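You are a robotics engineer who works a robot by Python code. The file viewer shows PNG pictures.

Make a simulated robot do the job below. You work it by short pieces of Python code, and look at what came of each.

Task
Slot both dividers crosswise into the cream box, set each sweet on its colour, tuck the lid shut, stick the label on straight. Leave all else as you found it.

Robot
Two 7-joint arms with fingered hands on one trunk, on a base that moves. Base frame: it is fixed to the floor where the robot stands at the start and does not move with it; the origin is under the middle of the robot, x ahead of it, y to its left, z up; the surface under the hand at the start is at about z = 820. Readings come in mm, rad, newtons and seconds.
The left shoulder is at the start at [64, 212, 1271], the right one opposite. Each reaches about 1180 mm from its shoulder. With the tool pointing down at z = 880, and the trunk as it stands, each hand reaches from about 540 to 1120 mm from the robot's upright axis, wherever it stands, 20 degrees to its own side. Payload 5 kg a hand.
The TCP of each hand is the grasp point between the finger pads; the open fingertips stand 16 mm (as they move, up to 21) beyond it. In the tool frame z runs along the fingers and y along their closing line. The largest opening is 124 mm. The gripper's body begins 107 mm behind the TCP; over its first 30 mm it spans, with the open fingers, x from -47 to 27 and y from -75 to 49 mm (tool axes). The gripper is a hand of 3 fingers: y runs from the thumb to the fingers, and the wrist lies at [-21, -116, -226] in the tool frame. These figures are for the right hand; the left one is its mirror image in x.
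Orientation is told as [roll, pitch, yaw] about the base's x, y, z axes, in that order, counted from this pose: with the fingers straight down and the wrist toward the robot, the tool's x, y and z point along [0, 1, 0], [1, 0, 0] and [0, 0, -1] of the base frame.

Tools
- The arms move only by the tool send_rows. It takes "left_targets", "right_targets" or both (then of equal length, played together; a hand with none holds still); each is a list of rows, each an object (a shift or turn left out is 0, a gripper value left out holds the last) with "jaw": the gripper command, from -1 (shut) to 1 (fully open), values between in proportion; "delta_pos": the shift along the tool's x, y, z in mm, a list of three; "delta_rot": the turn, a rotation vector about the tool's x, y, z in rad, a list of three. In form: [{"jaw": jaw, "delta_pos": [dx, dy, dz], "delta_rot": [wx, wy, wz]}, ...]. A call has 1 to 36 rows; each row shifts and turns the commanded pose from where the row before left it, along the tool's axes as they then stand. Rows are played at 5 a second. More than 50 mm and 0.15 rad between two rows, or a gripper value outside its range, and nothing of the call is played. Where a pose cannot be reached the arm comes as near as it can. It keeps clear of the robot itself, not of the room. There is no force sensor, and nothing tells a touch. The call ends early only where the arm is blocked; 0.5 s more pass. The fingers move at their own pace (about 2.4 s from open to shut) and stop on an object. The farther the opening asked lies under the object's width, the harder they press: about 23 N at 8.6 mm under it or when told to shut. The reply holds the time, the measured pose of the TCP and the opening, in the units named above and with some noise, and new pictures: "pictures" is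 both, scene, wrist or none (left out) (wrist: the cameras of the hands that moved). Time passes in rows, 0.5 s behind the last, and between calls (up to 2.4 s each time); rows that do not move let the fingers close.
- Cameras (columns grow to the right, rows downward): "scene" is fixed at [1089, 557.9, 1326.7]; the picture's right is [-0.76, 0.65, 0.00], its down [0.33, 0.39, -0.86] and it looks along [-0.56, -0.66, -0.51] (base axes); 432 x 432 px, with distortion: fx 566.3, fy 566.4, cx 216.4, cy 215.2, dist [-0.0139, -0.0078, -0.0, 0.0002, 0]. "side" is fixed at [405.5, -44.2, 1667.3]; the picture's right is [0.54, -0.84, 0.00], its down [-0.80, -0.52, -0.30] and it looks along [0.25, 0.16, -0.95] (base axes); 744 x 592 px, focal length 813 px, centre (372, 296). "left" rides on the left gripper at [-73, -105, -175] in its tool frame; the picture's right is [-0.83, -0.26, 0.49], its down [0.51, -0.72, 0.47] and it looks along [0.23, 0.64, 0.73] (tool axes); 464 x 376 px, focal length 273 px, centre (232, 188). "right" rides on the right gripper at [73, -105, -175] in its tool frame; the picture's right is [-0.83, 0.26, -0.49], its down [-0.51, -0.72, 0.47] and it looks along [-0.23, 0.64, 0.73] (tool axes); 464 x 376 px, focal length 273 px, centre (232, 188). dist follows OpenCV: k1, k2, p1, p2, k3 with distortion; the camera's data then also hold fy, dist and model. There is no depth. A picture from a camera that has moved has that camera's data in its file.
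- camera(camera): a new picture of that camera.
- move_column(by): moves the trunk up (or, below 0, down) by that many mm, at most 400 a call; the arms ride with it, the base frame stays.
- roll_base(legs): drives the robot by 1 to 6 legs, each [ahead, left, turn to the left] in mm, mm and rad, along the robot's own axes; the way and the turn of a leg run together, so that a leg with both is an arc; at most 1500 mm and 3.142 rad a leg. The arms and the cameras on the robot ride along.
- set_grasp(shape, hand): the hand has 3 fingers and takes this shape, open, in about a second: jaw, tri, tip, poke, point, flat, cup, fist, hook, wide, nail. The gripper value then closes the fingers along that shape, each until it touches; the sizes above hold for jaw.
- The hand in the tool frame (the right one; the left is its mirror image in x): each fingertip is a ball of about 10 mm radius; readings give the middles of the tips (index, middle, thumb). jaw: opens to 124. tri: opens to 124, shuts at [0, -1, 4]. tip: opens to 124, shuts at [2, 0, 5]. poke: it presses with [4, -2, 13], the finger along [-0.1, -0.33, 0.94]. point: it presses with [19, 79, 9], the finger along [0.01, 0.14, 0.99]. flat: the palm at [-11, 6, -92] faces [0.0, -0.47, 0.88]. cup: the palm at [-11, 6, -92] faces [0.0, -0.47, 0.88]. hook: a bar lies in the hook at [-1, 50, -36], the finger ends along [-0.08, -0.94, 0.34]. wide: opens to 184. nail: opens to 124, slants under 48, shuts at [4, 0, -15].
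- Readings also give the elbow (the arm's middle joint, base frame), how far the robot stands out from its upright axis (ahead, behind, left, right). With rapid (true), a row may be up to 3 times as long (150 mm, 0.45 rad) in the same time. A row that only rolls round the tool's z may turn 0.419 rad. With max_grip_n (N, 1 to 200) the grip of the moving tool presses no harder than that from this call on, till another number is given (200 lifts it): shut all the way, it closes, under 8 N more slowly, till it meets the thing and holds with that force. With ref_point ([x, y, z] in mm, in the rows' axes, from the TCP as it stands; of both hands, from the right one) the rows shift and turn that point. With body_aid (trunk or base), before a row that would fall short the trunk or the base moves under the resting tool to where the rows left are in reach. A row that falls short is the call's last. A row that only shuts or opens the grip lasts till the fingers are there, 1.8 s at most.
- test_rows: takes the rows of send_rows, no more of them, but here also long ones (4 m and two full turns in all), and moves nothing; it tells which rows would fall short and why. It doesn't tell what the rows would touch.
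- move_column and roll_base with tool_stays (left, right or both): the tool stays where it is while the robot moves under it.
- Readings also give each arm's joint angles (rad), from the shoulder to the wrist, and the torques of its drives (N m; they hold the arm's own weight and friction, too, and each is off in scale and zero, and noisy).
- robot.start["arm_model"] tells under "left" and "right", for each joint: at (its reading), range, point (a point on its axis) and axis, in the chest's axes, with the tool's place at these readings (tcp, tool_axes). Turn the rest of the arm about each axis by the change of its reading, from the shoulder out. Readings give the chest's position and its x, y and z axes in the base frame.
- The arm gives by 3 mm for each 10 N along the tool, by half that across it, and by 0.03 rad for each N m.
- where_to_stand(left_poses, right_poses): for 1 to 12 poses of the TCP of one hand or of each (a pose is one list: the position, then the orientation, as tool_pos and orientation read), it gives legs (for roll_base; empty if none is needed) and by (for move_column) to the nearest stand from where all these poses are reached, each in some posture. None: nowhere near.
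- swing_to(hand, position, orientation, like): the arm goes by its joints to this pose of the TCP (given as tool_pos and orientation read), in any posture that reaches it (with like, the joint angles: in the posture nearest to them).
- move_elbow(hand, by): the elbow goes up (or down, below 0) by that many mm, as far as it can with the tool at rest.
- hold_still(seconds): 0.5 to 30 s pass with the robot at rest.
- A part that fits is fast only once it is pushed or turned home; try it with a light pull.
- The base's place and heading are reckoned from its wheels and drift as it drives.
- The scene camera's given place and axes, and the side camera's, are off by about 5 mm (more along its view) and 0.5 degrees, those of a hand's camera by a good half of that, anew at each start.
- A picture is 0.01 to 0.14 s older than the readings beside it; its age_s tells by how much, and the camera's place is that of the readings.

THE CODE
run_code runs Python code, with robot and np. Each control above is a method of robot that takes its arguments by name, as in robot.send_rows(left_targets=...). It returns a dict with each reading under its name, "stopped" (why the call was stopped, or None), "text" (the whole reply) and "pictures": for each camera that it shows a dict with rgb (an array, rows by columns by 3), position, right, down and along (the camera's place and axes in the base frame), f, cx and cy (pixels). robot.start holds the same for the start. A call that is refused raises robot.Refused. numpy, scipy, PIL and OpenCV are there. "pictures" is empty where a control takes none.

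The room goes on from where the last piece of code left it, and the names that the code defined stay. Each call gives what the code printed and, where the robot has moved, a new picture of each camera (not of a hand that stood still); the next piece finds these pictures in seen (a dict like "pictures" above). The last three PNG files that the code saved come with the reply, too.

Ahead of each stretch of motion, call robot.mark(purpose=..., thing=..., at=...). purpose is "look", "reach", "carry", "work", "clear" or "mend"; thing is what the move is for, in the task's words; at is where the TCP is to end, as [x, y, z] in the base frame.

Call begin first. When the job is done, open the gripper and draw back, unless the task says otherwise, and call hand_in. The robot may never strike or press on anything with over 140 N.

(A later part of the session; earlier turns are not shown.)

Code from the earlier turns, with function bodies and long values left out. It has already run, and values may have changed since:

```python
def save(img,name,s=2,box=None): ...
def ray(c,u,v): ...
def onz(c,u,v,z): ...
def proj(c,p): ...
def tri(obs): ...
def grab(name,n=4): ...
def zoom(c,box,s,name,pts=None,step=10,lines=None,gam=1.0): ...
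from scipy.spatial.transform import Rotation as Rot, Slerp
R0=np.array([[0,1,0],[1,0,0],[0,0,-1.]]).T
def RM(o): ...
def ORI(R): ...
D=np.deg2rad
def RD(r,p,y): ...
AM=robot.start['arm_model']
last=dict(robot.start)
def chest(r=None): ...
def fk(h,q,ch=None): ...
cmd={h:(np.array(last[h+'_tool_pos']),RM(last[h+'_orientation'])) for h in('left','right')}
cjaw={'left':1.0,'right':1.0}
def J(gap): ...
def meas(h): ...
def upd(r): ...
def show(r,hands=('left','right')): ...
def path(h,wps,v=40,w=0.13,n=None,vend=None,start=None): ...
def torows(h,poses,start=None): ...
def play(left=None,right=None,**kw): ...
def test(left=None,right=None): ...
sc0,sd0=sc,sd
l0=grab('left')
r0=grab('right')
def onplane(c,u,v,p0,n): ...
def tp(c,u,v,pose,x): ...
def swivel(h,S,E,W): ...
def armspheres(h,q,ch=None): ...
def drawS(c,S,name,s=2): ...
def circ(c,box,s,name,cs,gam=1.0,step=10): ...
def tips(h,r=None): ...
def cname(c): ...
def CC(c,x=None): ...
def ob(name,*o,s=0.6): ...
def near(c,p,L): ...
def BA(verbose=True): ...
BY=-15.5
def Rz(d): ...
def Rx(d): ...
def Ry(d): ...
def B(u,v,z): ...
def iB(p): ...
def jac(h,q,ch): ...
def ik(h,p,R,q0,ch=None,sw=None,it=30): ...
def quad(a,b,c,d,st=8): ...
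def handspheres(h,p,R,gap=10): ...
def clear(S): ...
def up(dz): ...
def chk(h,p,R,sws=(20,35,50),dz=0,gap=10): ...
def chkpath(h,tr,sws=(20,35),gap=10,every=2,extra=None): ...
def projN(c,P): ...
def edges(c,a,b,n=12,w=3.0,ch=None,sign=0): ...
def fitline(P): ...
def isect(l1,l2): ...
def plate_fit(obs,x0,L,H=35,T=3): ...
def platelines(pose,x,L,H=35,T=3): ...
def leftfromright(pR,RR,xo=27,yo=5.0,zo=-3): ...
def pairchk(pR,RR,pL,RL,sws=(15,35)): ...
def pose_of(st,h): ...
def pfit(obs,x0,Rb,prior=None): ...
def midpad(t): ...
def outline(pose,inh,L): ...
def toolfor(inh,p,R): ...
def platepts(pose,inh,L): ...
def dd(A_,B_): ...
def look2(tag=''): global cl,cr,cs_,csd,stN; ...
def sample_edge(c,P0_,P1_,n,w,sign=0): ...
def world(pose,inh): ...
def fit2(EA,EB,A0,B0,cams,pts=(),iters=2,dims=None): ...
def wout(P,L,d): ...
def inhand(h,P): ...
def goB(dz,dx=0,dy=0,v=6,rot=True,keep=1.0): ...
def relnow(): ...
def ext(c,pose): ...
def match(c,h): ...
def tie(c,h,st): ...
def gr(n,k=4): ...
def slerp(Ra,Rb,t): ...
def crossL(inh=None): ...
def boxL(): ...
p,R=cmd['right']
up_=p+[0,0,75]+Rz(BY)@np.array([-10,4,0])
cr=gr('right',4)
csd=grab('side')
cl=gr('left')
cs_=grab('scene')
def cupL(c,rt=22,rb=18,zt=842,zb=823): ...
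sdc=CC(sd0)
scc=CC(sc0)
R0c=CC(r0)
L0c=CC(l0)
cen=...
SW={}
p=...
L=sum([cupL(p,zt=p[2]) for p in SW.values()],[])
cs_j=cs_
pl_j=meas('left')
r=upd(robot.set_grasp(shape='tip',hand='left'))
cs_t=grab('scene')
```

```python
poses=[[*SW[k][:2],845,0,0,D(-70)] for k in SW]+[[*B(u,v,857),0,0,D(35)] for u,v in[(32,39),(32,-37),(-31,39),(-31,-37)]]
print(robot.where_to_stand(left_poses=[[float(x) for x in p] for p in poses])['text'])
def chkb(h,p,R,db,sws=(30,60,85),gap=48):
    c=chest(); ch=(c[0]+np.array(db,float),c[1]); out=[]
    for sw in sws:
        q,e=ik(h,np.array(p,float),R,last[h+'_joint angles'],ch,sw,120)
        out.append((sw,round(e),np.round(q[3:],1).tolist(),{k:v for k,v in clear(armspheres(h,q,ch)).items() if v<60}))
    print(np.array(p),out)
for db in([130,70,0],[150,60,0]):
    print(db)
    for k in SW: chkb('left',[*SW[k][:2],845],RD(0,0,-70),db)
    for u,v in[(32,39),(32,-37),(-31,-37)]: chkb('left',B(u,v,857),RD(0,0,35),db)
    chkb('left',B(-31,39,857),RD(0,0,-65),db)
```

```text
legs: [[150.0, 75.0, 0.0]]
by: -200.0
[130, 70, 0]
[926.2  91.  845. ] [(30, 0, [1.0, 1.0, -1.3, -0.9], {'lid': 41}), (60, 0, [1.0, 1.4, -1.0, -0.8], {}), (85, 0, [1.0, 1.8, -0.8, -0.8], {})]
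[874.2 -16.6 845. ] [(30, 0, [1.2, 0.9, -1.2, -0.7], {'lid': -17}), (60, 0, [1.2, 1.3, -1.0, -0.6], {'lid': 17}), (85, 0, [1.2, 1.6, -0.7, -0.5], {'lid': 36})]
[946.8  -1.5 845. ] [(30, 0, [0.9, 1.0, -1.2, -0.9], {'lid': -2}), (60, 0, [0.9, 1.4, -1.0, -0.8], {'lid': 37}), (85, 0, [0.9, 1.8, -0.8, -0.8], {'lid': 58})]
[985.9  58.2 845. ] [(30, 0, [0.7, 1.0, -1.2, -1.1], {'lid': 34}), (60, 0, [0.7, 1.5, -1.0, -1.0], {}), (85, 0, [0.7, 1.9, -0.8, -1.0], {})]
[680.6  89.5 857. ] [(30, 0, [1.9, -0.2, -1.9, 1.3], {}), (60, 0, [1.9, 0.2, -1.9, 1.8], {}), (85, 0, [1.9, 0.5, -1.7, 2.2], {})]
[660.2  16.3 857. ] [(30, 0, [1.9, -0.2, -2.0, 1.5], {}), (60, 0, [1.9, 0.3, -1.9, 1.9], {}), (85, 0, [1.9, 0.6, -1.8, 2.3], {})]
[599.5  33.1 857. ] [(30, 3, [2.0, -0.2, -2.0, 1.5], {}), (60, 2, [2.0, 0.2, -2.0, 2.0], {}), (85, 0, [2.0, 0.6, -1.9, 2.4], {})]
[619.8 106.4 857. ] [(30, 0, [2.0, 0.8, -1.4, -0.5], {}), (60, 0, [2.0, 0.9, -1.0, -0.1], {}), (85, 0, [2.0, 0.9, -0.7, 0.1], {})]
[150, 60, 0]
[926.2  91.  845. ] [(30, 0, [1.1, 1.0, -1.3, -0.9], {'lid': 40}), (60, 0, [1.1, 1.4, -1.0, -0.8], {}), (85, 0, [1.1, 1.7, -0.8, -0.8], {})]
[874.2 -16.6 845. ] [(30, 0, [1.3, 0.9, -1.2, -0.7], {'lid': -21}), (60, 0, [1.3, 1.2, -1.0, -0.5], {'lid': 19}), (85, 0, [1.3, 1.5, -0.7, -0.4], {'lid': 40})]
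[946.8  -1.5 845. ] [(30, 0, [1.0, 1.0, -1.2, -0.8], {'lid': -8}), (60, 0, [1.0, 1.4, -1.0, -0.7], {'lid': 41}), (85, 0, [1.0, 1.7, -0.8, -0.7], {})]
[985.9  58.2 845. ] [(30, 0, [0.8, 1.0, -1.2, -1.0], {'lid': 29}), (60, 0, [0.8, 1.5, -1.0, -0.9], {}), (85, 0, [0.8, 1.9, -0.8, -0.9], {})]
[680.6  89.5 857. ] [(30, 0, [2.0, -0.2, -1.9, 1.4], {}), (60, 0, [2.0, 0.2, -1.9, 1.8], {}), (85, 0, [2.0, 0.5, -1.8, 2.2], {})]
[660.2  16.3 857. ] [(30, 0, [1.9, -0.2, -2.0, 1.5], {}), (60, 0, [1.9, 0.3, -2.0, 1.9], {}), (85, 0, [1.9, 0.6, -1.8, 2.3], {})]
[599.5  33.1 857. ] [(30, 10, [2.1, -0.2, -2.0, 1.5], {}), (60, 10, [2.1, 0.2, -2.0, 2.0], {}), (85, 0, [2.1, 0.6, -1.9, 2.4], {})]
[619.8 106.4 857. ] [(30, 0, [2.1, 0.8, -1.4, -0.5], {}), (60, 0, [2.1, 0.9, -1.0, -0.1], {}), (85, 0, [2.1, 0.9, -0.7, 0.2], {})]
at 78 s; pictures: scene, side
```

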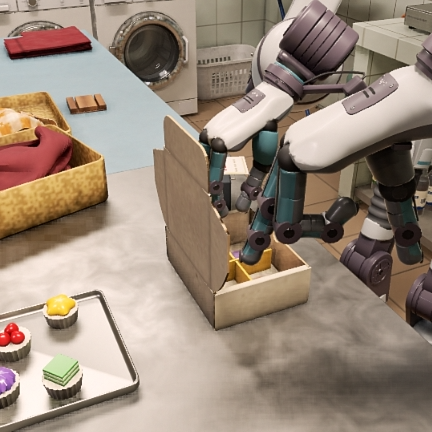

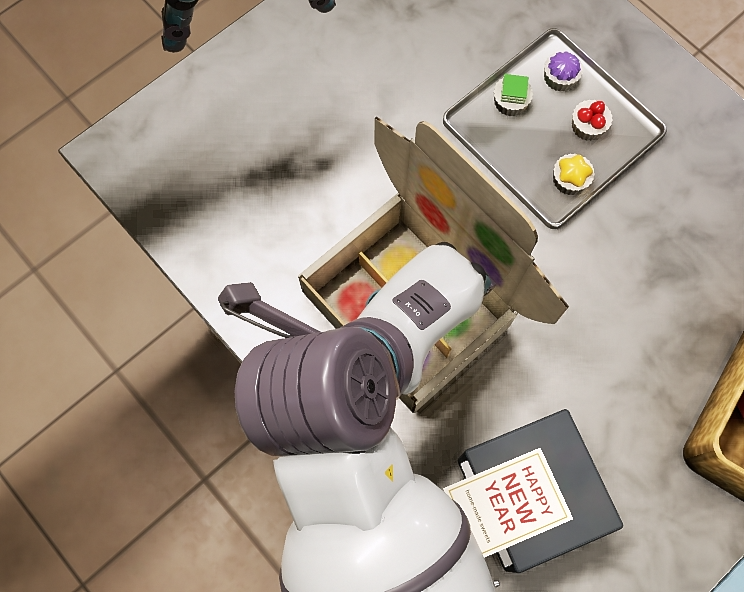

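```python
def lean(R,deg): return Rot.from_rotvec(Rz(BY)@np.array([0,-D(deg),0])).as_matrix()@R
for db in([120,0,0],[130,25,0]):
    print(db)
    for k in('green','purple'): chkb('left',[*SW[k][:2],845],Rz(-65-35)@lean(RD(0,0,35),8 if k=='green' else 0),db,sws=(20,50,80))
    chkb('left',B(32,-37,857),lean(RD(0,0,35),8),db,sws=(20,50,80)); chkb('left',B(-31,-37,857),RD(0,0,35),db,sws=(20,50,80))
    for k in('yellow','red'): chkb('right',[*SW[k][:2],845],Rz(55+65)@lean(RD(0,0,-65),8 if k=='yellow' else 0),db,sws=(20,50,80))
    chkb('right',B(32,39,857),lean(RD(0,0,-65),8),db,sws=(20,50,80)); chkb('right',B(-31,39,857),RD(0,0,-65),db,sws=(20,50,80))
St=CC(cs_t); plt_=meas('left')
for k,u,v,x in[('idx PIP cap',272,208,7),('idx DIP cap',259.5,240,9),('idx tip',250.5,254.5,-0.7),('mid MCP',290,157,21),('mid PIP cap',288.3,231.7,29),('mid DIP cap',331.5,231.5,24),('mid tip',344,207,12.8),('thumb IP cap',408,234,12),('thumb MCP',396,190,0),('thumb tip',408,253,0.4)]: print(k,tp(St,u,v,plt_,x))
Sj=CC(cs_j)
for k,u,v,x in[('thumb IP cap',388.5,237,12),('thumb MCP',397,190,0),('thumb tip',374,254.5,-0.7),('mid PIP',257.5,226.5,30),('mid DIP',269.5,260,27)]: print('jaw58',k,tp(Sj,u,v,pl_j,x))
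```

```text
[120, 0, 0]
[926.2  91.  845. ] [(20, 0, [1.0, 1.0, -1.3, -1.0], {'lid': 27}), (50, 0, [1.0, 1.4, -1.1, -0.9], {}), (80, 0, [1.0, 1.9, -0.9, -0.9], {})]
[985.9  58.2 845. ] [(20, 0, [0.7, 0.9, -1.2, -1.1], {'lid': 8}), (50, 0, [0.7, 1.3, -1.0, -1.0], {'lid': 44}), (80, 0, [0.7, 1.8, -0.9, -1.0], {})]
[660.2  16.3 857. ] [(20, 0, [2.0, -0.4, -1.7, 1.3], {}), (50, 0, [2.0, -0.1, -1.8, 1.7], {}), (80, 0, [2.0, 0.3, -1.8, 2.2], {})]
[599.5  33.1 857. ] [(20, 0, [2.1, -0.4, -1.9, 1.2], {}), (50, 0, [2.1, 0.1, -2.0, 1.7], {}), (80, 0, [2.1, 0.5, -1.9, 2.2], {})]
[874.2 -16.6 845. ] [(20, 0, [1.3, 0.8, -1.2, -0.7], {'disp': 35, 'lid': 47, 'basket': 17}), (50, 0, [1.3, 1.2, -1.0, -0.5], {'basket': 38}), (80, 0, [1.3, 1.5, -0.7, -0.4], {})]
[946.8  -1.5 845. ] [(20, 0, [1.0, 0.7, -1.2, -0.7], {'lid': 25, 'basket': 57}), (50, 0, [1.0, 1.1, -1.0, -0.5], {}), (80, 0, [1.0, 1.5, -0.7, -0.4], {})]
[680.6  89.5 857. ] [(20, 43, [1.6, -0.5, -2.0, 1.8], {'disp': 28, 'walls': 59}), (50, 71, [1.6, 0.1, -2.0, 2.3], {}), (80, 4, [1.6, 0.7, -2.0, 2.7], {'lid': 29})]
[619.8 106.4 857. ] [(20, 99, [1.7, -0.3, -2.0, 1.8], {'disp': 37}), (50, 101, [1.7, 0.3, -2.0, 2.4], {}), (80, 3, [1.7, 0.9, -2.0, 2.8], {'lid': 49})]
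[130, 25, 0]
[926.2  91.  845. ] [(20, 0, [1.0, 1.0, -1.3, -1.0], {'lid': 31}), (50, 0, [1.0, 1.4, -1.1, -0.9], {}), (80, 0, [1.0, 1.9, -0.8, -0.9], {})]
[985.9  58.2 845. ] [(20, 0, [0.8, 0.9, -1.2, -1.0], {'lid': 8}), (50, 0, [0.8, 1.3, -1.0, -0.9], {'lid': 48}), (80, 0, [0.8, 1.8, -0.8, -0.9], {})]
[660.2  16.3 857. ] [(20, 0, [2.0, -0.4, -1.8, 1.3], {}), (50, 0, [2.0, -0.0, -1.9, 1.8], {}), (80, 0, [2.0, 0.3, -1.8, 2.2], {})]
[599.5  33.1 857. ] [(20, 0, [2.1, -0.4, -1.9, 1.3], {}), (50, 0, [2.1, 0.1, -2.0, 1.8], {}), (80, 0, [2.1, 0.5, -1.9, 2.3], {})]
[874.2 -16.6 845. ] [(20, 0, [1.3, 0.9, -1.3, -0.7], {'disp': 30, 'lid': 42, 'basket': 17}), (50, 0, [1.3, 1.2, -1.0, -0.5], {'basket': 35}), (80, 0, [1.3, 1.5, -0.7, -0.4], {})]
[946.8  -1.5 845. ] [(20, 0, [1.1, 0.7, -1.2, -0.7], {'lid': 19, 'basket': 55}), (50, 0, [1.1, 1.1, -1.0, -0.5], {}), (80, 0, [1.1, 1.5, -0.7, -0.4], {})]
[680.6  89.5 857. ] [(20, 46, [1.7, -0.5, -2.0, 1.8], {'disp': 26, 'walls': 57}), (50, 77, [1.7, 0.1, -2.0, 2.3], {}), (80, 9, [1.7, 0.7, -2.0, 2.7], {'lid': 26})]
[619.8 106.4 857. ] [(20, 104, [1.8, -0.4, -2.0, 1.8], {'disp': 36}), (50, 107, [1.8, 0.3, -2.0, 2.4], {}), (80, 7, [1.8, 0.9, -2.0, 2.8], {'lid': 45})]
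idx PIP cap [  7.   53.2 -47.6]
idx DIP cap [  9.   62.8 -16.9]
idx tip [-0.7 69.4  5. ]
mid MCP [  21.   43. -101.]
mid PIP cap [ 29.   41.4 -38.1]
mid DIP cap [ 24.    5.1 -34.8]
mid tip [ 12.8  -5.6 -51.5]
thumb IP cap [ 12.  -63.4 -24. ]
thumb MCP [  0.  -50.7 -60.2]
thumb tip [  0.4 -71.5   3.8]
jaw58 thumb IP cap [ 12.  -47.1 -21.6]
jaw58 thumb MCP [  0.  -51.5 -60.6]
jaw58 thumb tip [ -0.7 -41.4   5.5]
jaw58 mid PIP [ 30.   66.8 -44.3]
jaw58 mid DIP [27.  55.3 -9.1]
at 78 s; pictures: none, as the robot has not moved
```

```python
from scipy.optimize import minimize
Cr=CC(cr)
for uv in[(94.5,205.3),(165.5,242.3),(184.3,196.5),(140,306.5),(211,265.5)]: print(iB(onz(Cr,*uv,856.3)),end=' ')
print(); 
for uv in[(31,253),(127,143),(18,252),(121,137),(240,346),(250,354)]: print(iB(onz(Cr,*uv,879)),end=' ')
print()
def chain(pts,n=5):
    out=[]
    for (a,ra),(b,rb) in zip(pts[:-1],pts[1:]):
        for t in np.linspace(0,1,n): out.append(np.r_[np.array(a)*(1-t)+np.array(b)*t,ra*(1-t)+rb*t])
    return out
def tiphand(g=44):
    e=(g-45)/2
    S=chain([((-1.5,32.3+e,5),9.3),((-2,40.5+e*.85,-16),9.8),((-3,47+e*.5,-47),10.8),((-4,43,-101),13)])
    S+=chain([((0,-33.3-e,4.5),10.3),((0,-41-e*.8,-21.6),11.3),((0,-48-e*.5,-60),13),((0,-45,-85),20),((0,-45,-117),16)])
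    S+=chain([((21,43,-101),13),((18,42,-38),11.5),((14,5,-35),10),((13,-5,-51),9.5)])
    S+=chain([((-12,25,-108),16),((-8,-30,-135),20)])+chain([((22,25,-108),16),((25,-30,-135),20)])+[np.array([21,-83,-181,44]),np.array([-73,-107,-180,22])]
    return np.array(S)
def boxes(cx=0,cy=0):
    return np.array([[-70.3,-67.3,-89,89,815,879],[67.5,70.5,-89,89,815,879],[-70,70,79.8,89,815,879],[-70,70,-89,-79.8,815,879],[67.5,70.5,-77,77,879,1062],[67.5,70.5,-125,125,895,992],
      [cx-1.5,cx+1.5,cy-70.6,cy+70.6,815,856.3],[cx-60,cx+60,cy-1.5,cy+1.5,815,856.3]])
def sdist(S,bx):
    lo=bx[:,[0,2,4]];hi=bx[:,[1,3,5]]; q=np.maximum(lo[None]-S[:,None,:3],S[:,None,:3]-hi[None])
    return np.linalg.norm(np.maximum(q,0),axis=2)+np.minimum(q.max(2),0)-S[:,3:4]
def cellclear(x,h,g=44,bx=None,full=False):
    u,v,yaw,pit,rol=x; R=Rz(yaw)@Ry(pit)@Rx(rol)@R0; S=tiphand(g); mid=np.array([-0.7,-0.5,4.7])
    dz=abs(np.sin(D(pit)))*33; zc=822.3+h+19-1.5-dz
    P=(S[:,:3]-mid)@R.T+[u,v,zc]; d=sdist(np.c_[P,S[:,3]],boxes() if bx is None else bx)
    return d.min(0) if full else d.min()
for nm,c,y0 in[('yellow',(32,39),50),('green',(32,-37.5),50),('red',(-31.5,39),-50),('purple',(-31.5,-37.5),-50),('purple',(-31.5,-37.5),50)]:
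    for h in(6,12,18):
        f=lambda x:-cellclear(x,h)+max(0,np.hypot(x[0]-c[0],x[1]-c[1])-6)+max(0,abs(x[3])-7)+0.01*abs(x[4])
        best=min((minimize(f,[c[0],c[1],y0,p0,r0_],method='Nelder-Mead',options=dict(maxiter=1500,initial_simplex=np.array([c[0],c[1],y0,p0,r0_])+np.vstack([np.zeros(5),np.diag([2,2,4,3,5])]))) for p0 in(-4,3) for r0_ in(-8,8)),key=lambda s:s.fun)
        print(nm,h,best.x,round(cellclear(best.x,h),1),cellclear(best.x,h,full=True))
```

```text
[  1.7  71.3 856.3] [  0.4   1.2 856.3] [ 60.8   3.3 856.3] [-59.6  -1.5 856.3] [ -0.1 -48.4 856.3] 
[-63.7  80.  879. ] [ 66.   79.4 879. ] [-66.2  86.3 879. ] [ 69.1  87.4 879. ] [-65.1 -81.4 879. ] [-67.5 -91.2 879. ] 
yellow 6 [32.7 39.1 53.8 -3.1 -2.3] -2.3 [58.7  0.2 -2.3 70.8 -2.3 -2.3 -2.3 -2.3]
yellow 12 [32.8 37.7 53.3 -2.6 -5. ] -1.2 [58.4  1.  -1.2 72.8 -1.2 -1.2 -1.2 -1.2]
yellow 18 [ 34.9  37.2  51.1  -3.2 -11.7] 0.3 [56.1  0.4  0.3 76.7  0.4  0.4  0.4  0.3]
green 6 [ 36.6 -41.3  52.5  -0.  -14.2] -0.6 [55.4 -0.6 57.7 -0.6 -0.5 -0.4 -0.6 -0.6]
green 12 [ 36.8 -41.1  52.9  -0.2 -19.8] 1.1 [53.1  1.1 55.6  1.1  1.8  3.1  1.1  1.1]
green 18 [ 35.4 -39.9  53.2  -0.  -20.3] 2.8 [54.3  2.8 55.9  2.8  2.8  4.4  2.8  2.8]
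red 6 [-32.3  37.3 -49.5   0.1  -2. ] -1.9 [-1.9 45.9 -1.9 72.  39.  39.  -1.9 -1.9]
red 12 [-31.6  37.6 -50.6   0.2   0.1] -0.5 [-0.5 48.1 -0.5 71.9 41.6 41.6 -0.5 -0.5]
red 18 [-32.1  36.9 -49.6   0.8  -3.4] 1.0 [ 1.  47.3  1.  74.  36.3 36.3  1.   1. ]
purple 6 [-35.9 -41.5 -49.7  -0.2 -13.7] -0.7 [-0.7 42.4 67.3 -0.7 27.3 27.3 -0.7 -0.7]
purple 12 [-35.6 -40.8 -50.3   0.5 -17.9] 0.8 [ 1.3 40.3 66.2  1.  20.9 20.9  0.8  0.8]
purple 18 [-34.2 -39.9 -49.7  -0.  -17.9] 2.5 [ 2.5 40.9 67.3  2.5 20.  20.   2.5  2.5]
purple 6 [-32.  -37.5  52.7   0.1   0. ] -1.9 [-1.9 60.5 61.2 -1.9 57.5 57.5 -1.9 -1.9]
purple 12 [-32.  -37.3  52.9   0.3   0.5] -0.5 [-0.5 61.2 62.  -0.4 56.5 56.5 -0.5 -0.5]
purple 18 [-32.  -37.   52.6   0.7   1.7] 1.0 [ 1.  61.4 63.6  1.  54.3 54.3  1.   1. ]
at 78 s; pictures: none, as the robot has not moved
```

```python
def opt(nm,c,y0,h,lim=5.5,rs=(-25,25)):
    f=lambda x:-cellclear(x,h)+max(0,np.hypot(x[0]-c[0],x[1]-c[1])-lim)+max(0,abs(x[3])-6)+0.01*abs(x[4])
    best=min((minimize(f,[c[0],c[1],y0,p0,r0_],method='Nelder-Mead',options=dict(maxiter=2500,initial_simplex=np.array([c[0],c[1],y0,p0,r0_])+np.vstack([np.zeros(5),np.diag([2,2,4,3,5])]))) for p0 in(-3,2) for r0_ in rs),key=lambda s:s.fun)
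    print(nm,h,best.x,round(cellclear(best.x,h),1),cellclear(best.x,h,full=True)); return best.x
for h in(6,10,14):
    opt('yellow',(32,39),-52,h,rs=(20,40)); opt('red',(-31.5,39),52,h); opt('green',(32,-37.5),52,h); opt('purple',(-31.5,-37.5),-52,h)
```

```text
yellow 6 [ 34.6  43.8 -54.9  -0.4  24.4] -2.4 [45.3  4.8 -2.4 62.1 -2.4 -2.  -2.4 -2.4]
red 6 [-36.3  41.7  52.6  -0.7  12.8] -0.7 [-0.7 55.9 -0.7 67.5 43.9 43.9 -0.7 -0.7]
green 6 [ 35.7 -40.7  52.8  -0.  -12.2] -0.9 [56.3 -0.2 58.5 -0.9 -0.7 -0.7 -0.9 -0.9]
purple 6 [-35.6 -41.1 -49.6  -0.  -12.5] -0.8 [-0.8 43.1 68.1 -0.8 28.4 28.4 -0.8 -0.7]
yellow 10 [ 35.2  43.5 -54.6   0.   28.1] -0.9 [44.6  4.7 -0.8 60.3 -0.9 -0.9 -0.9 -0.9]
red 10 [-36.3  41.4  52.6  -0.   16.3] 0.5 [ 0.5 54.1  0.5 67.2 38.4 38.4  0.5  0.5]
green 10 [ 36.3 -40.9  52.8  -0.  -16. ] 0.4 [55.1  0.4 57.2  0.4  0.8  1.4  0.4  0.4]
purple 10 [-35.7 -41.1 -49.7   0.2 -15.4] 0.3 [ 0.3 41.9 67.5  0.3 24.4 24.4  0.3  0.3]
yellow 14 [ 35.6  42.9 -52.8  -0.   32.9] 0.6 [41.7  3.4  0.6 57.8  0.6  0.6  0.6  0.6]
red 14 [-35.3  41.3  52.3  -1.3  17.2] 1.5 [ 1.5 54.5  1.5 66.4 37.4 37.4  1.5  1.5]
green 14 [ 36.3 -40.6  53.   -0.  -20.1] 1.7 [53.4  1.7 55.3  1.7  2.4  3.8  1.7  1.7]
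purple 14 [-34.9 -41.2 -49.6  -0.  -18.7] 1.5 [ 1.7 40.3 66.5  1.5 19.7 19.7  1.5  1.8]
at 78 s; pictures: none, as the robot has not moved
```

```python
T={'FL':[(sdc,443.3,120),(scc,137.3,381),(L0c,337,127.7)],'FR':[(sdc,555,226.5),(scc,98,289.7),(R0c,65.5,194.5)],'BR':[(sdc,665,129),(R0c,162,131)],'BL':[(sdc,553,28.7),(L0c,314,61),(R0c,78,54)]}
TC={}
for k,o in T.items(): p,e=tri(o); TC[k]=p; print(k,p,e,iB(p))
def rim(z):
    l=lambda a,b:(onz(sdc,*a,z),onz(sdc,*b,z))
    return [l((460,104.2),(540,37.6)),l((575,40.5),(655,116)),l((650,148),(570,217.5)),l((460,141),(535,213))]
for z in(833,):
    for a,b in rim(z): print(iB(a),iB(b))
    zoom(scc,(0,280,150,432),7,'a.png',lines=[list(x) for x in rim(z)])
```

```text
FL [860.2 144.3 829.4] [1.7, 0.5, 1.8] [190.5 139.8 829.4]
FR [811.4 -31.2 831. ] [0.9, 0.4, 1.2] [190.3 -42.3 831. ]
BR [983.5 -79.7 836.2] [0.2, 0.2] [369.2 -43.1 836.2]
BL [1036.6   96.6  829.4] [1.2, 0.9, 1.0] [373.2 141.  829.4]
[216.3 139.2 833. ] [351.1 140.7 833. ]
[379.7 109.8 833. ] [375.2 -23.4 833. ]
[339.9 -47.5 833. ] [208.7 -46.2 833. ]
[183.1 104.5 833. ] [183.4 -16.3 833. ]
at 78 s; pictures: a.png
```

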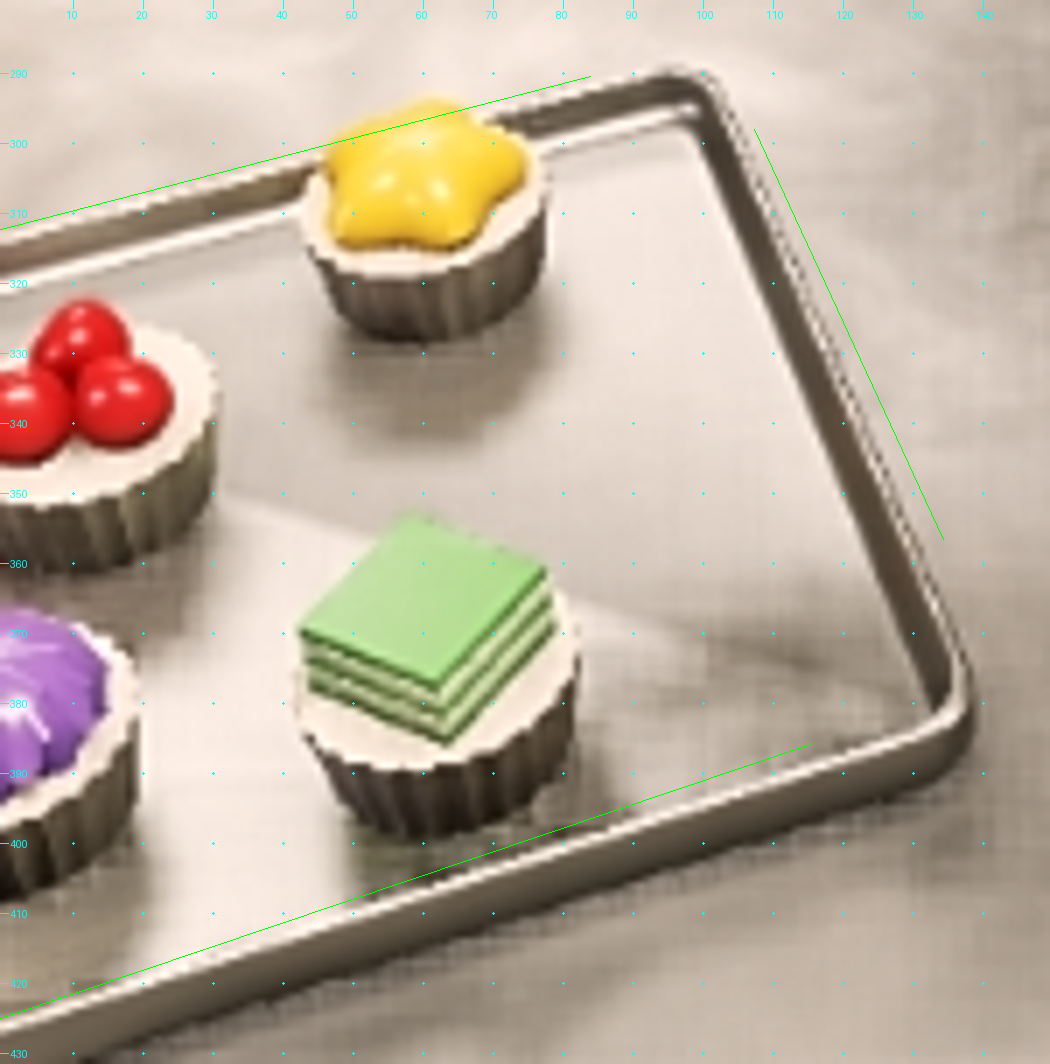

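```python
s1=grab('side',4); c1=grab('scene',4); l1=gr('left',3)
zoom(CC(s1),(0,0,744,592),1.5,'a.png',step=50); zoom(CC(c1),(0,0,432,432),2,'b.png',step=50); zoom(CC(l1),(0,0,464,376),2,'c.png',step=50)
```

```text
at 78 s; pictures: a.png, b.png, c.png
```

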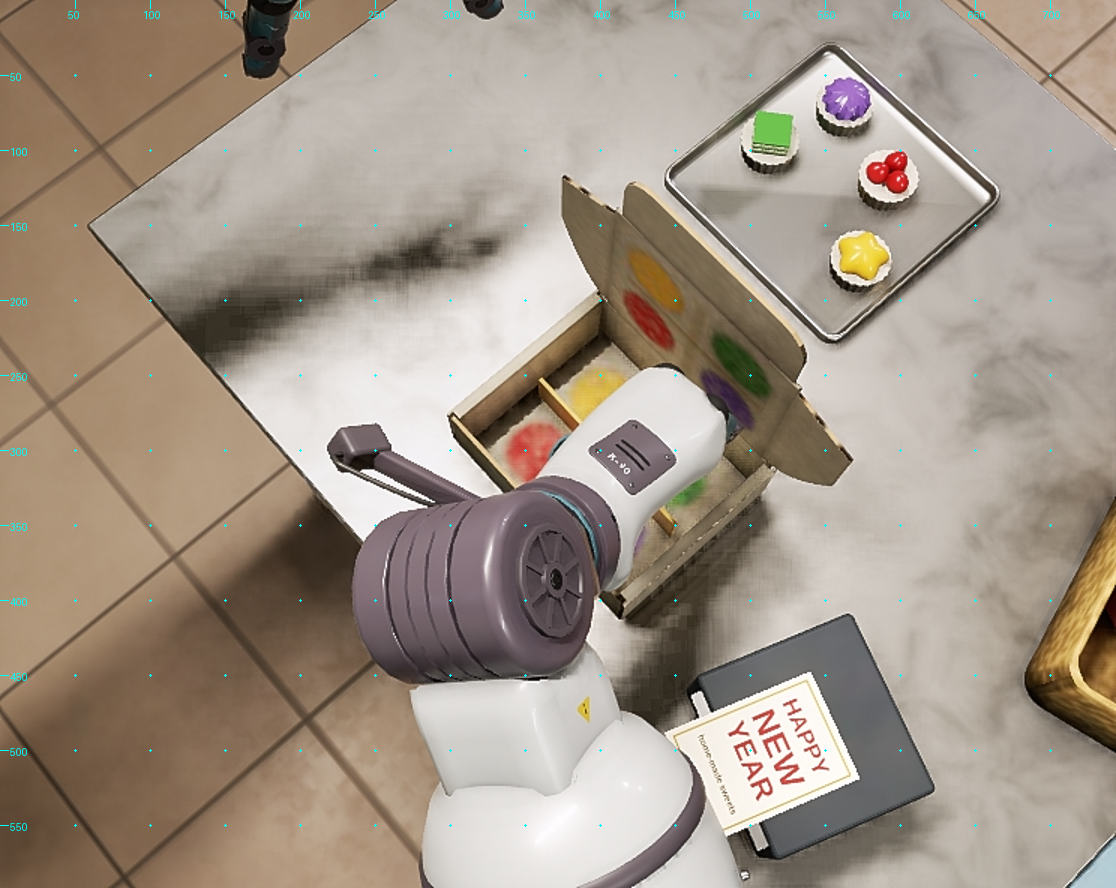

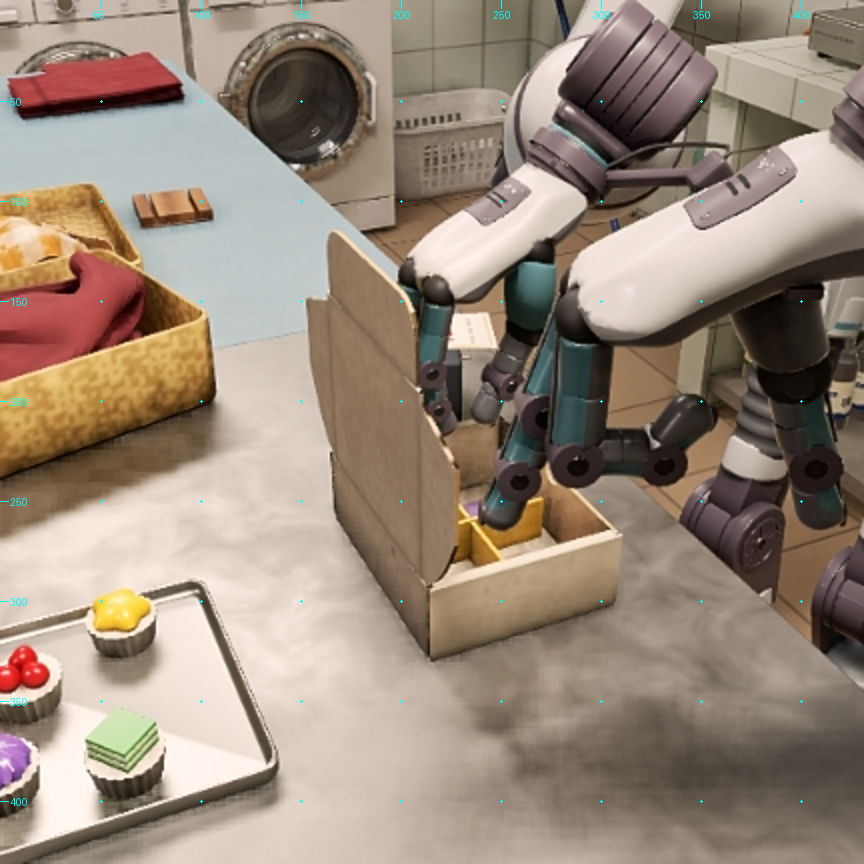

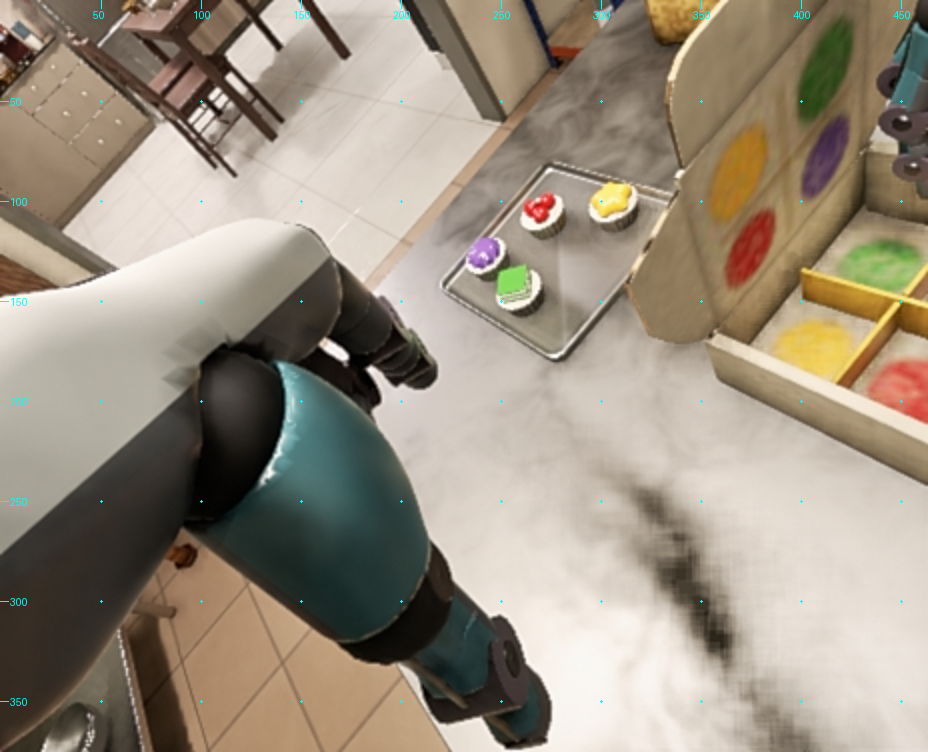

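```python
print(robot.start['stands out'], SW)
PL={'green':(36.3,-40.9,52.8,0,-18),'purple':(-35.5,-41.1,-49.7,0,-16),'yellow':(35.5,43,-53,0,30),'yellow2':(35.5,43,53,0,-8),'redL':(-35.5,41.2,50,0,-10),'redL2':(-35.5,41.2,-50,0,20)}
for k,x in PL.items():
    print(k,[(h,round(cellclear(x,h,44),1),round(cellclear(x,h,49),1)) for h in (0,3,6,9,12,15,18)])
```

```text
[859.0, 260.0, 524.0, 418.0] {'green': array([926.2,  91. , 841.4]), 'yellow': array([874.2, -16.6, 842.5]), 'red': array([946.8,  -1.5, 843. ]), 'purple': array([985.9,  58.2, 843.6])}
green [(0, np.float64(-4.5), np.float64(-5.6)), (3, np.float64(-3.0), np.float64(-4.7)), (6, np.float64(-1.7), np.float64(-3.1)), (9, np.float64(-0.5), np.float64(-1.9)), (12, np.float64(1.0), np.float64(-0.6)), (15, np.float64(1.0), np.float64(-0.6)), (18, np.float64(1.0), np.float64(-0.3))]
purple [(0, np.float64(-4.1), np.float64(-5.6)), (3, np.float64(-2.8), np.float64(-4.1)), (6, np.float64(-1.5), np.float64(-3.0)), (9, np.float64(-0.3), np.float64(-1.8)), (12, np.float64(0.6), np.float64(-0.9)), (15, np.float64(0.6), np.float64(-0.8)), (18, np.float64(0.7), np.float64(-0.8))]
yellow [(0, np.float64(-7.5), np.float64(-8.9)), (3, np.float64(-5.7), np.float64(-6.4)), (6, np.float64(-3.7), np.float64(-5.3)), (9, np.float64(-2.2), np.float64(-3.4)), (12, np.float64(-1.0), np.float64(-1.6)), (15, np.float64(-1.0), np.float64(-1.6)), (18, np.float64(-1.0), np.float64(-1.6))]
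yellow2 [(0, np.float64(-11.2), np.float64(-11.9)), (3, np.float64(-10.4), np.float64(-10.4)), (6, np.float64(-8.4), np.float64(-10.0)), (9, np.float64(-8.4), np.float64(-10.0)), (12, np.float64(-8.1), np.float64(-8.9)), (15, np.float64(-6.4), np.float64(-8.1)), (18, np.float64(-6.4), np.float64(-8.1))]
redL [(0, np.float64(-12.2), np.float64(-13.1)), (3, np.float64(-12.2), np.float64(-12.7)), (6, np.float64(-9.7), np.float64(-10.6)), (9, np.float64(-9.3), np.float64(-10.6)), (12, np.float64(-9.3), np.float64(-10.6)), (15, np.float64(-8.8), np.float64(-9.6)), (18, np.float64(-6.9), np.float64(-8.3))]
redL2 [(0, np.float64(-11.7), np.float64(-12.7)), (3, np.float64(-11.7), np.float64(-12.7)), (6, np.float64(-11.7), np.float64(-12.7)), (9, np.float64(-11.7), np.float64(-12.7)), (12, np.float64(-11.7), np.float64(-12.7)), (15, np.float64(-10.5), np.float64(-10.5)), (18, np.float64(-8.4), np.float64(-9.8))]
at 78 s; pictures: none, as the robot has not moved
```

```python
MID={'left':np.array([-0.7,-0.5,4.7]),'right':np.array([0.7,-0.5,4.7])}
def pickpose(h,name,yaw,roll,dz=2.0):
    R=Rz(yaw)@Rx(roll)@R0; c=SW[name].copy(); c[2]=842.3-dz
    return c-R@MID[h],R
def placepose(h,u,v,yaw,roll,hh,dz=2.0):
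    R=Rz(BY)@Rz(yaw)@Rx(roll)@R0; c=B(u,v,822.3+hh+19.3-dz)
    return c-R@MID[h],R
db=np.array([128,10,0.])
for y in (-70,-90,-110,-130):
    p,R=pickpose('left','yellow',y,30); print('yellow pick',y, clear(handspheres('left',p,R,50))); chkb('left',p,R,db)
p,R=placepose('left',35.5,43,-53,30,13); print('yellow place'); chkb('left',p,R,db)
for y in (-10,-30,-50):
    p,R=pickpose('left','green',y,-18); print('green pick',y); chkb('left',p,R,db)
p,R=placepose('left',36.3,-40.9,52.8,-18,12); print('green place'); chkb('left',p,R,db)
for y in (-25,-45,-65):
    p,R=pickpose('left','purple',y,-16); print('purple pick',y); chkb('left',p,R,db)
p,R=placepose('left',-35.5,-41.1,-49.7,-16,12); print('purple place'); chkb('left',p,R,db)
for y in (35,50,70):
    p,R=pickpose('right','red',y,16); print('red pick',y); chkb('right',p,R,db)
p,R=placepose('right',-35.5,41.2,50,16,12); print('red place'); chkb('right',p,R,db)
print(np.array(AM['left']['range']))
```

```text
yellow pick -70 {'table': 7, 'disp': 165, 'lid': -11, 'walls': 63, 'basket': 170, 'basket2': 470}
[872.7 -17.6 844.7] [(30, 0, [1.5, 0.5, -1.0, -0.8], {'lid': -30, 'walls': 40}), (60, 0, [1.5, 0.6, -0.8, -0.3], {'lid': -37}), (85, 0, [1.5, 0.6, -0.6, 0.0], {'lid': -41})]
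yellow pick -90 {'table': 9, 'disp': 198, 'lid': -20, 'walls': 63, 'basket': 185, 'basket2': 483}
[872.4 -17.1 844.7] [(30, 0, [1.5, 0.8, -1.1, -1.3], {'lid': -38, 'walls': 49}), (60, 0, [1.5, 1.1, -0.8, -1.0], {'lid': -22}), (85, 0, [1.5, 1.2, -0.5, -0.8], {'lid': -14})]
yellow pick -110 {'table': 9, 'disp': 195, 'lid': 9, 'walls': 70, 'basket': 195, 'basket2': 492}
[872.3 -16.4 844.7] [(30, 0, [1.3, 1.1, -1.2, -1.7], {'lid': -18}), (60, 0, [1.3, 1.5, -0.9, -1.6], {'lid': 9}), (85, 0, [1.3, 1.8, -0.6, -1.6], {'lid': 27})]
yellow pick -130 {'table': 6, 'disp': 203, 'lid': 62, 'walls': 106, 'basket': 205, 'basket2': 500}
[872.5 -15.8 844.7] [(30, 0, [1.1, 1.3, -1.4, -2.1], {'lid': -23}), (60, 0, [1.1, 1.7, -1.2, -2.0], {'lid': 17}), (85, 0, [1.1, 2.1, -0.9, -2.1], {'lid': 51})]
yellow place
[683.6  91.3 857. ] [(30, 0, [2.1, 0.4, -1.1, -0.7], {}), (60, 0, [2.1, 0.4, -0.9, -0.2], {}), (85, 0, [2.1, 0.3, -0.8, 0.2], {})]
green pick -10
[927.   93.  844.6] [(30, 0, [1.3, 0.6, -1.1, 0.3], {'lid': 26}), (60, 0, [1.3, 0.9, -0.8, 0.6], {'lid': 52}), (85, 0, [1.3, 1.0, -0.6, 0.8], {'lid': 56})]
green pick -30
[927.7  92.6 844.6] [(30, 0, [1.2, 0.9, -1.1, -0.2], {'lid': 41}), (60, 0, [1.2, 1.3, -0.9, -0.0], {}), (85, 0, [1.2, 1.6, -0.6, 0.0], {})]
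green pick -50
[928.1  92.  844.6] [(30, 0, [0.9, 1.1, -1.3, -0.6], {'lid': 47}), (60, 0, [0.9, 1.6, -1.0, -0.6], {}), (85, 0, [0.9, 2.0, -0.8, -0.6], {})]
green place
[662.5  13.4 855.9] [(30, 0, [2.1, -0.2, -1.6, 1.6], {}), (60, 0, [2.1, 0.1, -1.7, 2.1], {}), (85, 0, [2.1, 0.3, -1.6, 2.4], {})]
purple pick -25
[987.2  59.8 844.6] [(30, 0, [1.0, 0.8, -1.0, -0.1], {'lid': 12}), (60, 0, [1.0, 1.2, -0.8, 0.0], {'lid': 51}), (85, 0, [1.0, 1.5, -0.6, 0.1], {})]
purple pick -45
[987.6  59.3 844.6] [(30, 0, [0.7, 1.1, -1.1, -0.7], {'lid': 27}), (60, 0, [0.7, 1.6, -1.0, -0.6], {}), (85, 0, [0.7, 2.0, -0.8, -0.6], {})]
purple pick -65
[987.9  58.6 844.6] [(30, 161, [0.2, 2.9, -1.3, -1.3], {'lid': 11}), (60, 195, [0.4, 2.6, -1.2, -1.2], {}), (85, 237, [0.2, 2.9, -1.3, -1.3], {'lid': 16})]
purple place
[596.1  30.8 855.9] [(30, 0, [1.9, 1.0, -1.5, -0.4], {'lid': 57}), (60, 0, [1.9, 1.2, -1.1, -0.2], {'lid': 57}), (85, 0, [1.9, 1.4, -0.7, -0.1], {'lid': 57})]
red pick 35
[948.3  -2.8 844.6] [(30, 0, [1.0, 0.9, -1.1, -0.3], {'lid': 56, 'basket': 38}), (60, 0, [1.0, 1.3, -0.9, -0.1], {}), (85, 0, [1.0, 1.6, -0.6, -0.1], {})]
red pick 50
[948.6  -2.3 844.6] [(30, 0, [0.8, 1.1, -1.2, -0.6], {'basket': 58}), (60, 0, [0.8, 1.5, -1.0, -0.5], {}), (85, 0, [0.8, 1.9, -0.8, -0.6], {})]
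red pick 70
[948.8  -1.7 844.6] [(30, 0, [0.4, 1.2, -1.3, -1.1], {}), (60, 0, [0.4, 1.7, -1.2, -1.1], {}), (85, 0, [0.4, 2.2, -1.1, -1.1], {})]
red place
[617.6 108.3 855.9] [(30, 0, [2.0, 0.5, -1.2, 0.4], {'disp': 20, 'lid': 56}), (60, 0, [2.0, 0.6, -1.0, 0.8], {'lid': 56}), (85, 0, [2.0, 0.6, -0.8, 1.2], {'lid': 56})]
[[-1.2  3. ]
 [-0.4  2.6]
 [-2.6  2.6]
 [ 0.   2.5]
 [-2.9  2.9]
 [-2.   2. ]
 [-3.   3. ]]
at 78 s; pictures: none, as the robot has not moved
```

```python
trR=path('right',[((590,0,985),RD(1,-5,-8),None),((565,-310,1085),RD(10,0,40),J(56))],v=45)
print(len(trR)); chkpath('right',trR,sws=(15,30,60),gap=50)
test(right=trR)
r=robot.where_to_stand(left_poses=[list(map(float,p))+list(map(float,ORI(R))) for p,R in [pickpose('left','yellow',-130,30),placepose('left',35.5,43,-53,30,13),pickpose('left','green',-10,-18),placepose('left',36.3,-40.9,52.8,-18,12),pickpose('left','purple',-25,-16),placepose('left',-35.5,-41.1,-49.7,-16,12)]],right_poses=[list(map(float,p))+list(map(float,ORI(R))) for p,R in [pickpose('right','red',45,16),placepose('right',-35.5,41.2,50,16,12)]])
print(r['text'])
```

```text
12
right sw 15 arm {} e 0.0
right sw 30 arm {} e 0.0
right sw 60 arm {} e 0.0
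right hand {'lid': 33, 'walls': 42}
every row is in reach
right fingertips at the last pose, as now bent (base frame): [[574.0, -290.0, 1083.0], [588.0, -308.0, 1079.0], [551.0, -320.0, 1083.0]]
legs: [[150.0, 75.0, 0.0]]
by: -200.0
at 78 s; pictures: scene, side
```

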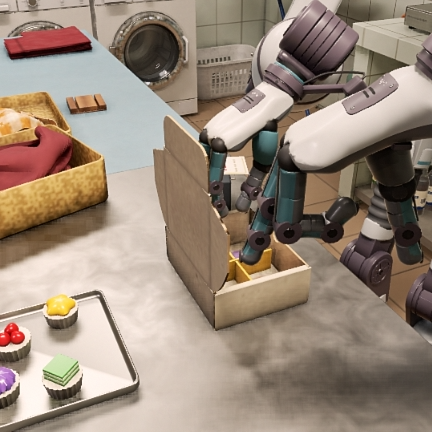

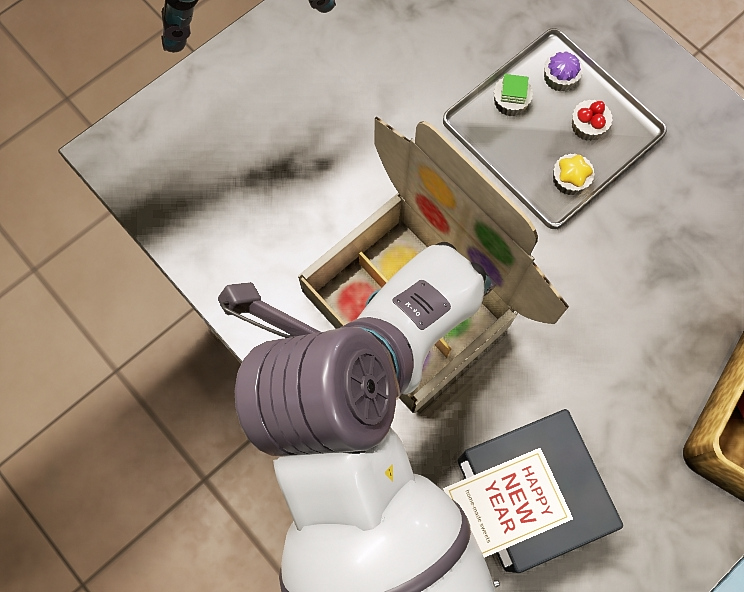

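```python
def sh(L,db): return [(np.array(p,float)-db,R,None) for p,R in L]
Z=np.array([0,0,1.])
py,Ry_=pickpose('left','yellow',-125,28); qy,Qy=placepose('left',35.5,43,-53,30,13)
pg,Rg=pickpose('left','green',-8,-18); qg,Qg=placepose('left',36.3,-40.9,52.8,-18,12)
pp,Rp=pickpose('left','purple',-25,-16); qp,Qp=placepose('left',-35.5,-41.1,-49.7,-16,12)
seq=[(py+70*Z,Ry_),(py,Ry_),(py+60*Z,Ry_),((830,250,930),Rz(-90)@Rx(29)@R0),((700,260,930),Qy),(qy+70*Z,Qy),(qy,Qy),(qy+70*Z,Qy),((720,270,930),RD(0,0,-40)),((860,260,930),Rg),(pg+70*Z,Rg),(pg,Rg),(pg+70*Z,Rg),((830,270,930),Rg),((670,220,930),Rz(15)@Rx(-18)@R0),(qg+70*Z,Qg),(qg,Qg),(qg+70*Z,Qg),((670,220,930),Rz(15)@Rx(-18)@R0),((850,260,930),Rp),(pp+70*Z,Rp),(pp,Rp),(pp+70*Z,Rp),((850,260,930),Rp),((670,240,930),Rz(-50)@Rx(-16)@R0),(qp+70*Z,Qp),(qp,Qp)]
for d in ([128,10,0],[140,25,0],[115,10,0]):
    print(d)
    test(left=sh(seq[:17],np.array(d,float))); test(left=sh(seq[9:10]+seq[19:],np.array(d,float)))
```

```text
[128, 10, 0]
left hand would fall short: row 16, 17 (row 16: the arm would meet the other arm; short by 137.0 mm and 0.244 rad; the last pose is in reach with the trunk moved by -100.0 mm; with body_aid the robot looks for a place from which the rows are in reach)
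left fingertips at the last pose, as now bent (base frame): [[591.0, 43.0, 853.0], [512.0, 22.0, 903.0], [477.0, -42.0, 855.0]]
left hand would fall short: row 8, 9 (row 8: the arm would meet the other arm; short by 50.0 mm and 0.052 rad; the last pose is in reach with the trunk moved by -150.0 mm; with body_aid the robot looks for a place from which the rows are in reach)
left fingertips at the last pose, as now bent (base frame): [[495.0, -44.0, 853.0], [490.0, 37.0, 904.0], [437.0, 85.0, 855.0]]
[140, 25, 0]
left hand would fall short: row 16, 17 (row 16: the arm would meet the other arm; short by 142.0 mm and 0.262 rad; the last pose is in reach with the trunk moved by -100.0 mm; with body_aid the robot looks for a place from which the rows are in reach)
left fingertips at the last pose, as now bent (base frame): [[579.0, 28.0, 853.0], [500.0, 7.0, 903.0], [465.0, -57.0, 855.0]]
left hand would fall short: row 8, 9 (row 8: the arm would meet the other arm; short by 65.0 mm and 0.07 rad; the last pose is in reach with the trunk moved by -200.0 mm; with body_aid the robot looks for a place from which the rows are in reach)
left fingertips at the last pose, as now bent (base frame): [[483.0, -60.0, 853.0], [478.0, 22.0, 904.0], [425.0, 70.0, 855.0]]
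[115, 10, 0]
left hand would fall short: row 6, 7, 8, 9, 16, 17 (row 6: the arm would meet the other arm; short by 20.0 mm and 0.0 rad; the last pose is in reach with the trunk moved by -100.0 mm; with body_aid the robot looks for a place from which the rows are in reach)
left fingertips at the last pose, as now bent (base frame): [[604.0, 43.0, 853.0], [525.0, 22.0, 903.0], [490.0, -42.0, 855.0]]
left hand would fall short: row 8, 9 (row 8: the arm would meet the other arm; short by 46.0 mm and 0.052 rad; the last pose is in reach with the trunk moved by -150.0 mm; with body_aid the robot looks for a place from which the rows are in reach)
left fingertips at the last pose, as now bent (base frame): [[508.0, -45.0, 853.0], [503.0, 37.0, 904.0], [450.0, 85.0, 855.0]]
at 78 s; pictures: scene, side
```

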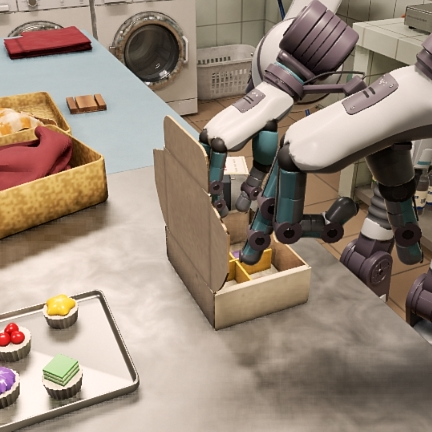

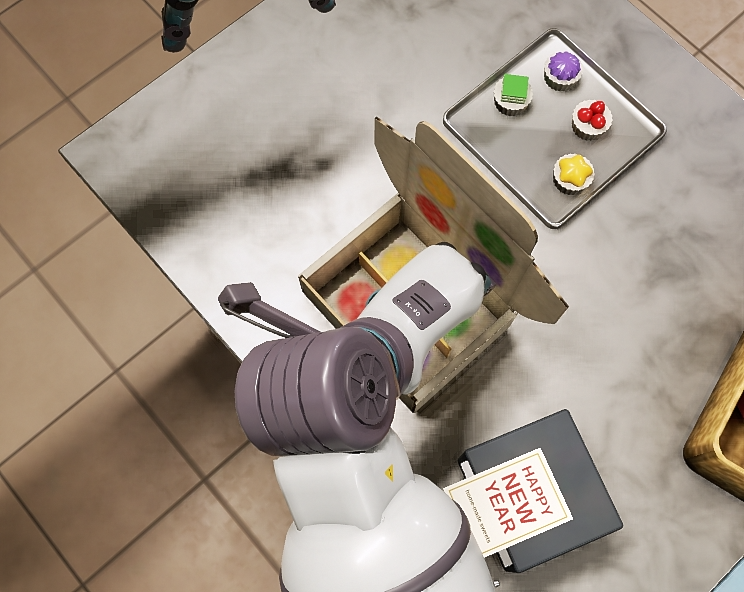

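```python
robot.mark(purpose='clear',thing='dividers',at=[565,-310,1085])
r=play(right=trR)
r=upd(robot.set_grasp(shape='tip',hand='right')); cjaw['right']=1; show(r)
for d in ([128,10,0],[115,10,0]):
    print(d)
    test(left=sh(seq[:17],np.array(d,float))); test(left=sh(seq[9:10]+seq[19:],np.array(d,float)))
```

```text
t 81.1 stopped None
right [564.4, -308.2, 1085.2] [10.  -0.5 40.2] gap 51.6 err [-0.6  1.8  0.2] elbow [154.9, -548.9, 1072.2] q [0.471, 0.785, -0.044, 1.995, 1.281, -1.562, -0.152] tips [[8.2, 37.3, 4.7], [-15.6, 37.1, 4.5], [0.0, -38.4, 2.8]]
t 82.0 stopped None
left [740.2, 299.4, 1039.5] [ -0.1   0.1 -39.8] gap 118.7 err [ 0.2 -0.6 -0.5] elbow [289.1, 598.3, 1374.0] q [1.712, 1.004, -1.84, 1.592, 1.682, -0.681, -0.168] tips [[-1.1, 71.3, 3.0], [13.3, -4.7, -56.8], [0.0, -72.0, 1.6]]
right [564.6, -307.9, 1085.5] [ 9.8 -0.3 40.2] gap 111.7 err [-0.4  2.1  0.5] elbow [153.8, -548.7, 1072.3] q [0.473, 0.785, -0.045, 1.997, 1.278, -1.564, -0.148] tips [[0.2, 71.2, 3.0], [-13.6, -3.3, -53.0], [-0.4, -71.8, 1.6]]
[128, 10, 0]
every row is in reach
left fingertips at the last pose, as now bent (base frame): [[592.0, 44.0, 854.0], [513.0, 24.0, 907.0], [477.0, -42.0, 855.0]]
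every row is in reach
left fingertips at the last pose, as now bent (base frame): [[496.0, -45.0, 854.0], [492.0, 35.0, 908.0], [437.0, 85.0, 855.0]]
[115, 10, 0]
every row is in reach
left fingertips at the last pose, as now bent (base frame): [[605.0, 44.0, 854.0], [526.0, 24.0, 907.0], [490.0, -42.0, 855.0]]
every row is in reach
left fingertips at the last pose, as now bent (base frame): [[509.0, -45.0, 854.0], [505.0, 35.0, 908.0], [450.0, 85.0, 855.0]]
at 82 s; pictures: scene, right, left, side
```

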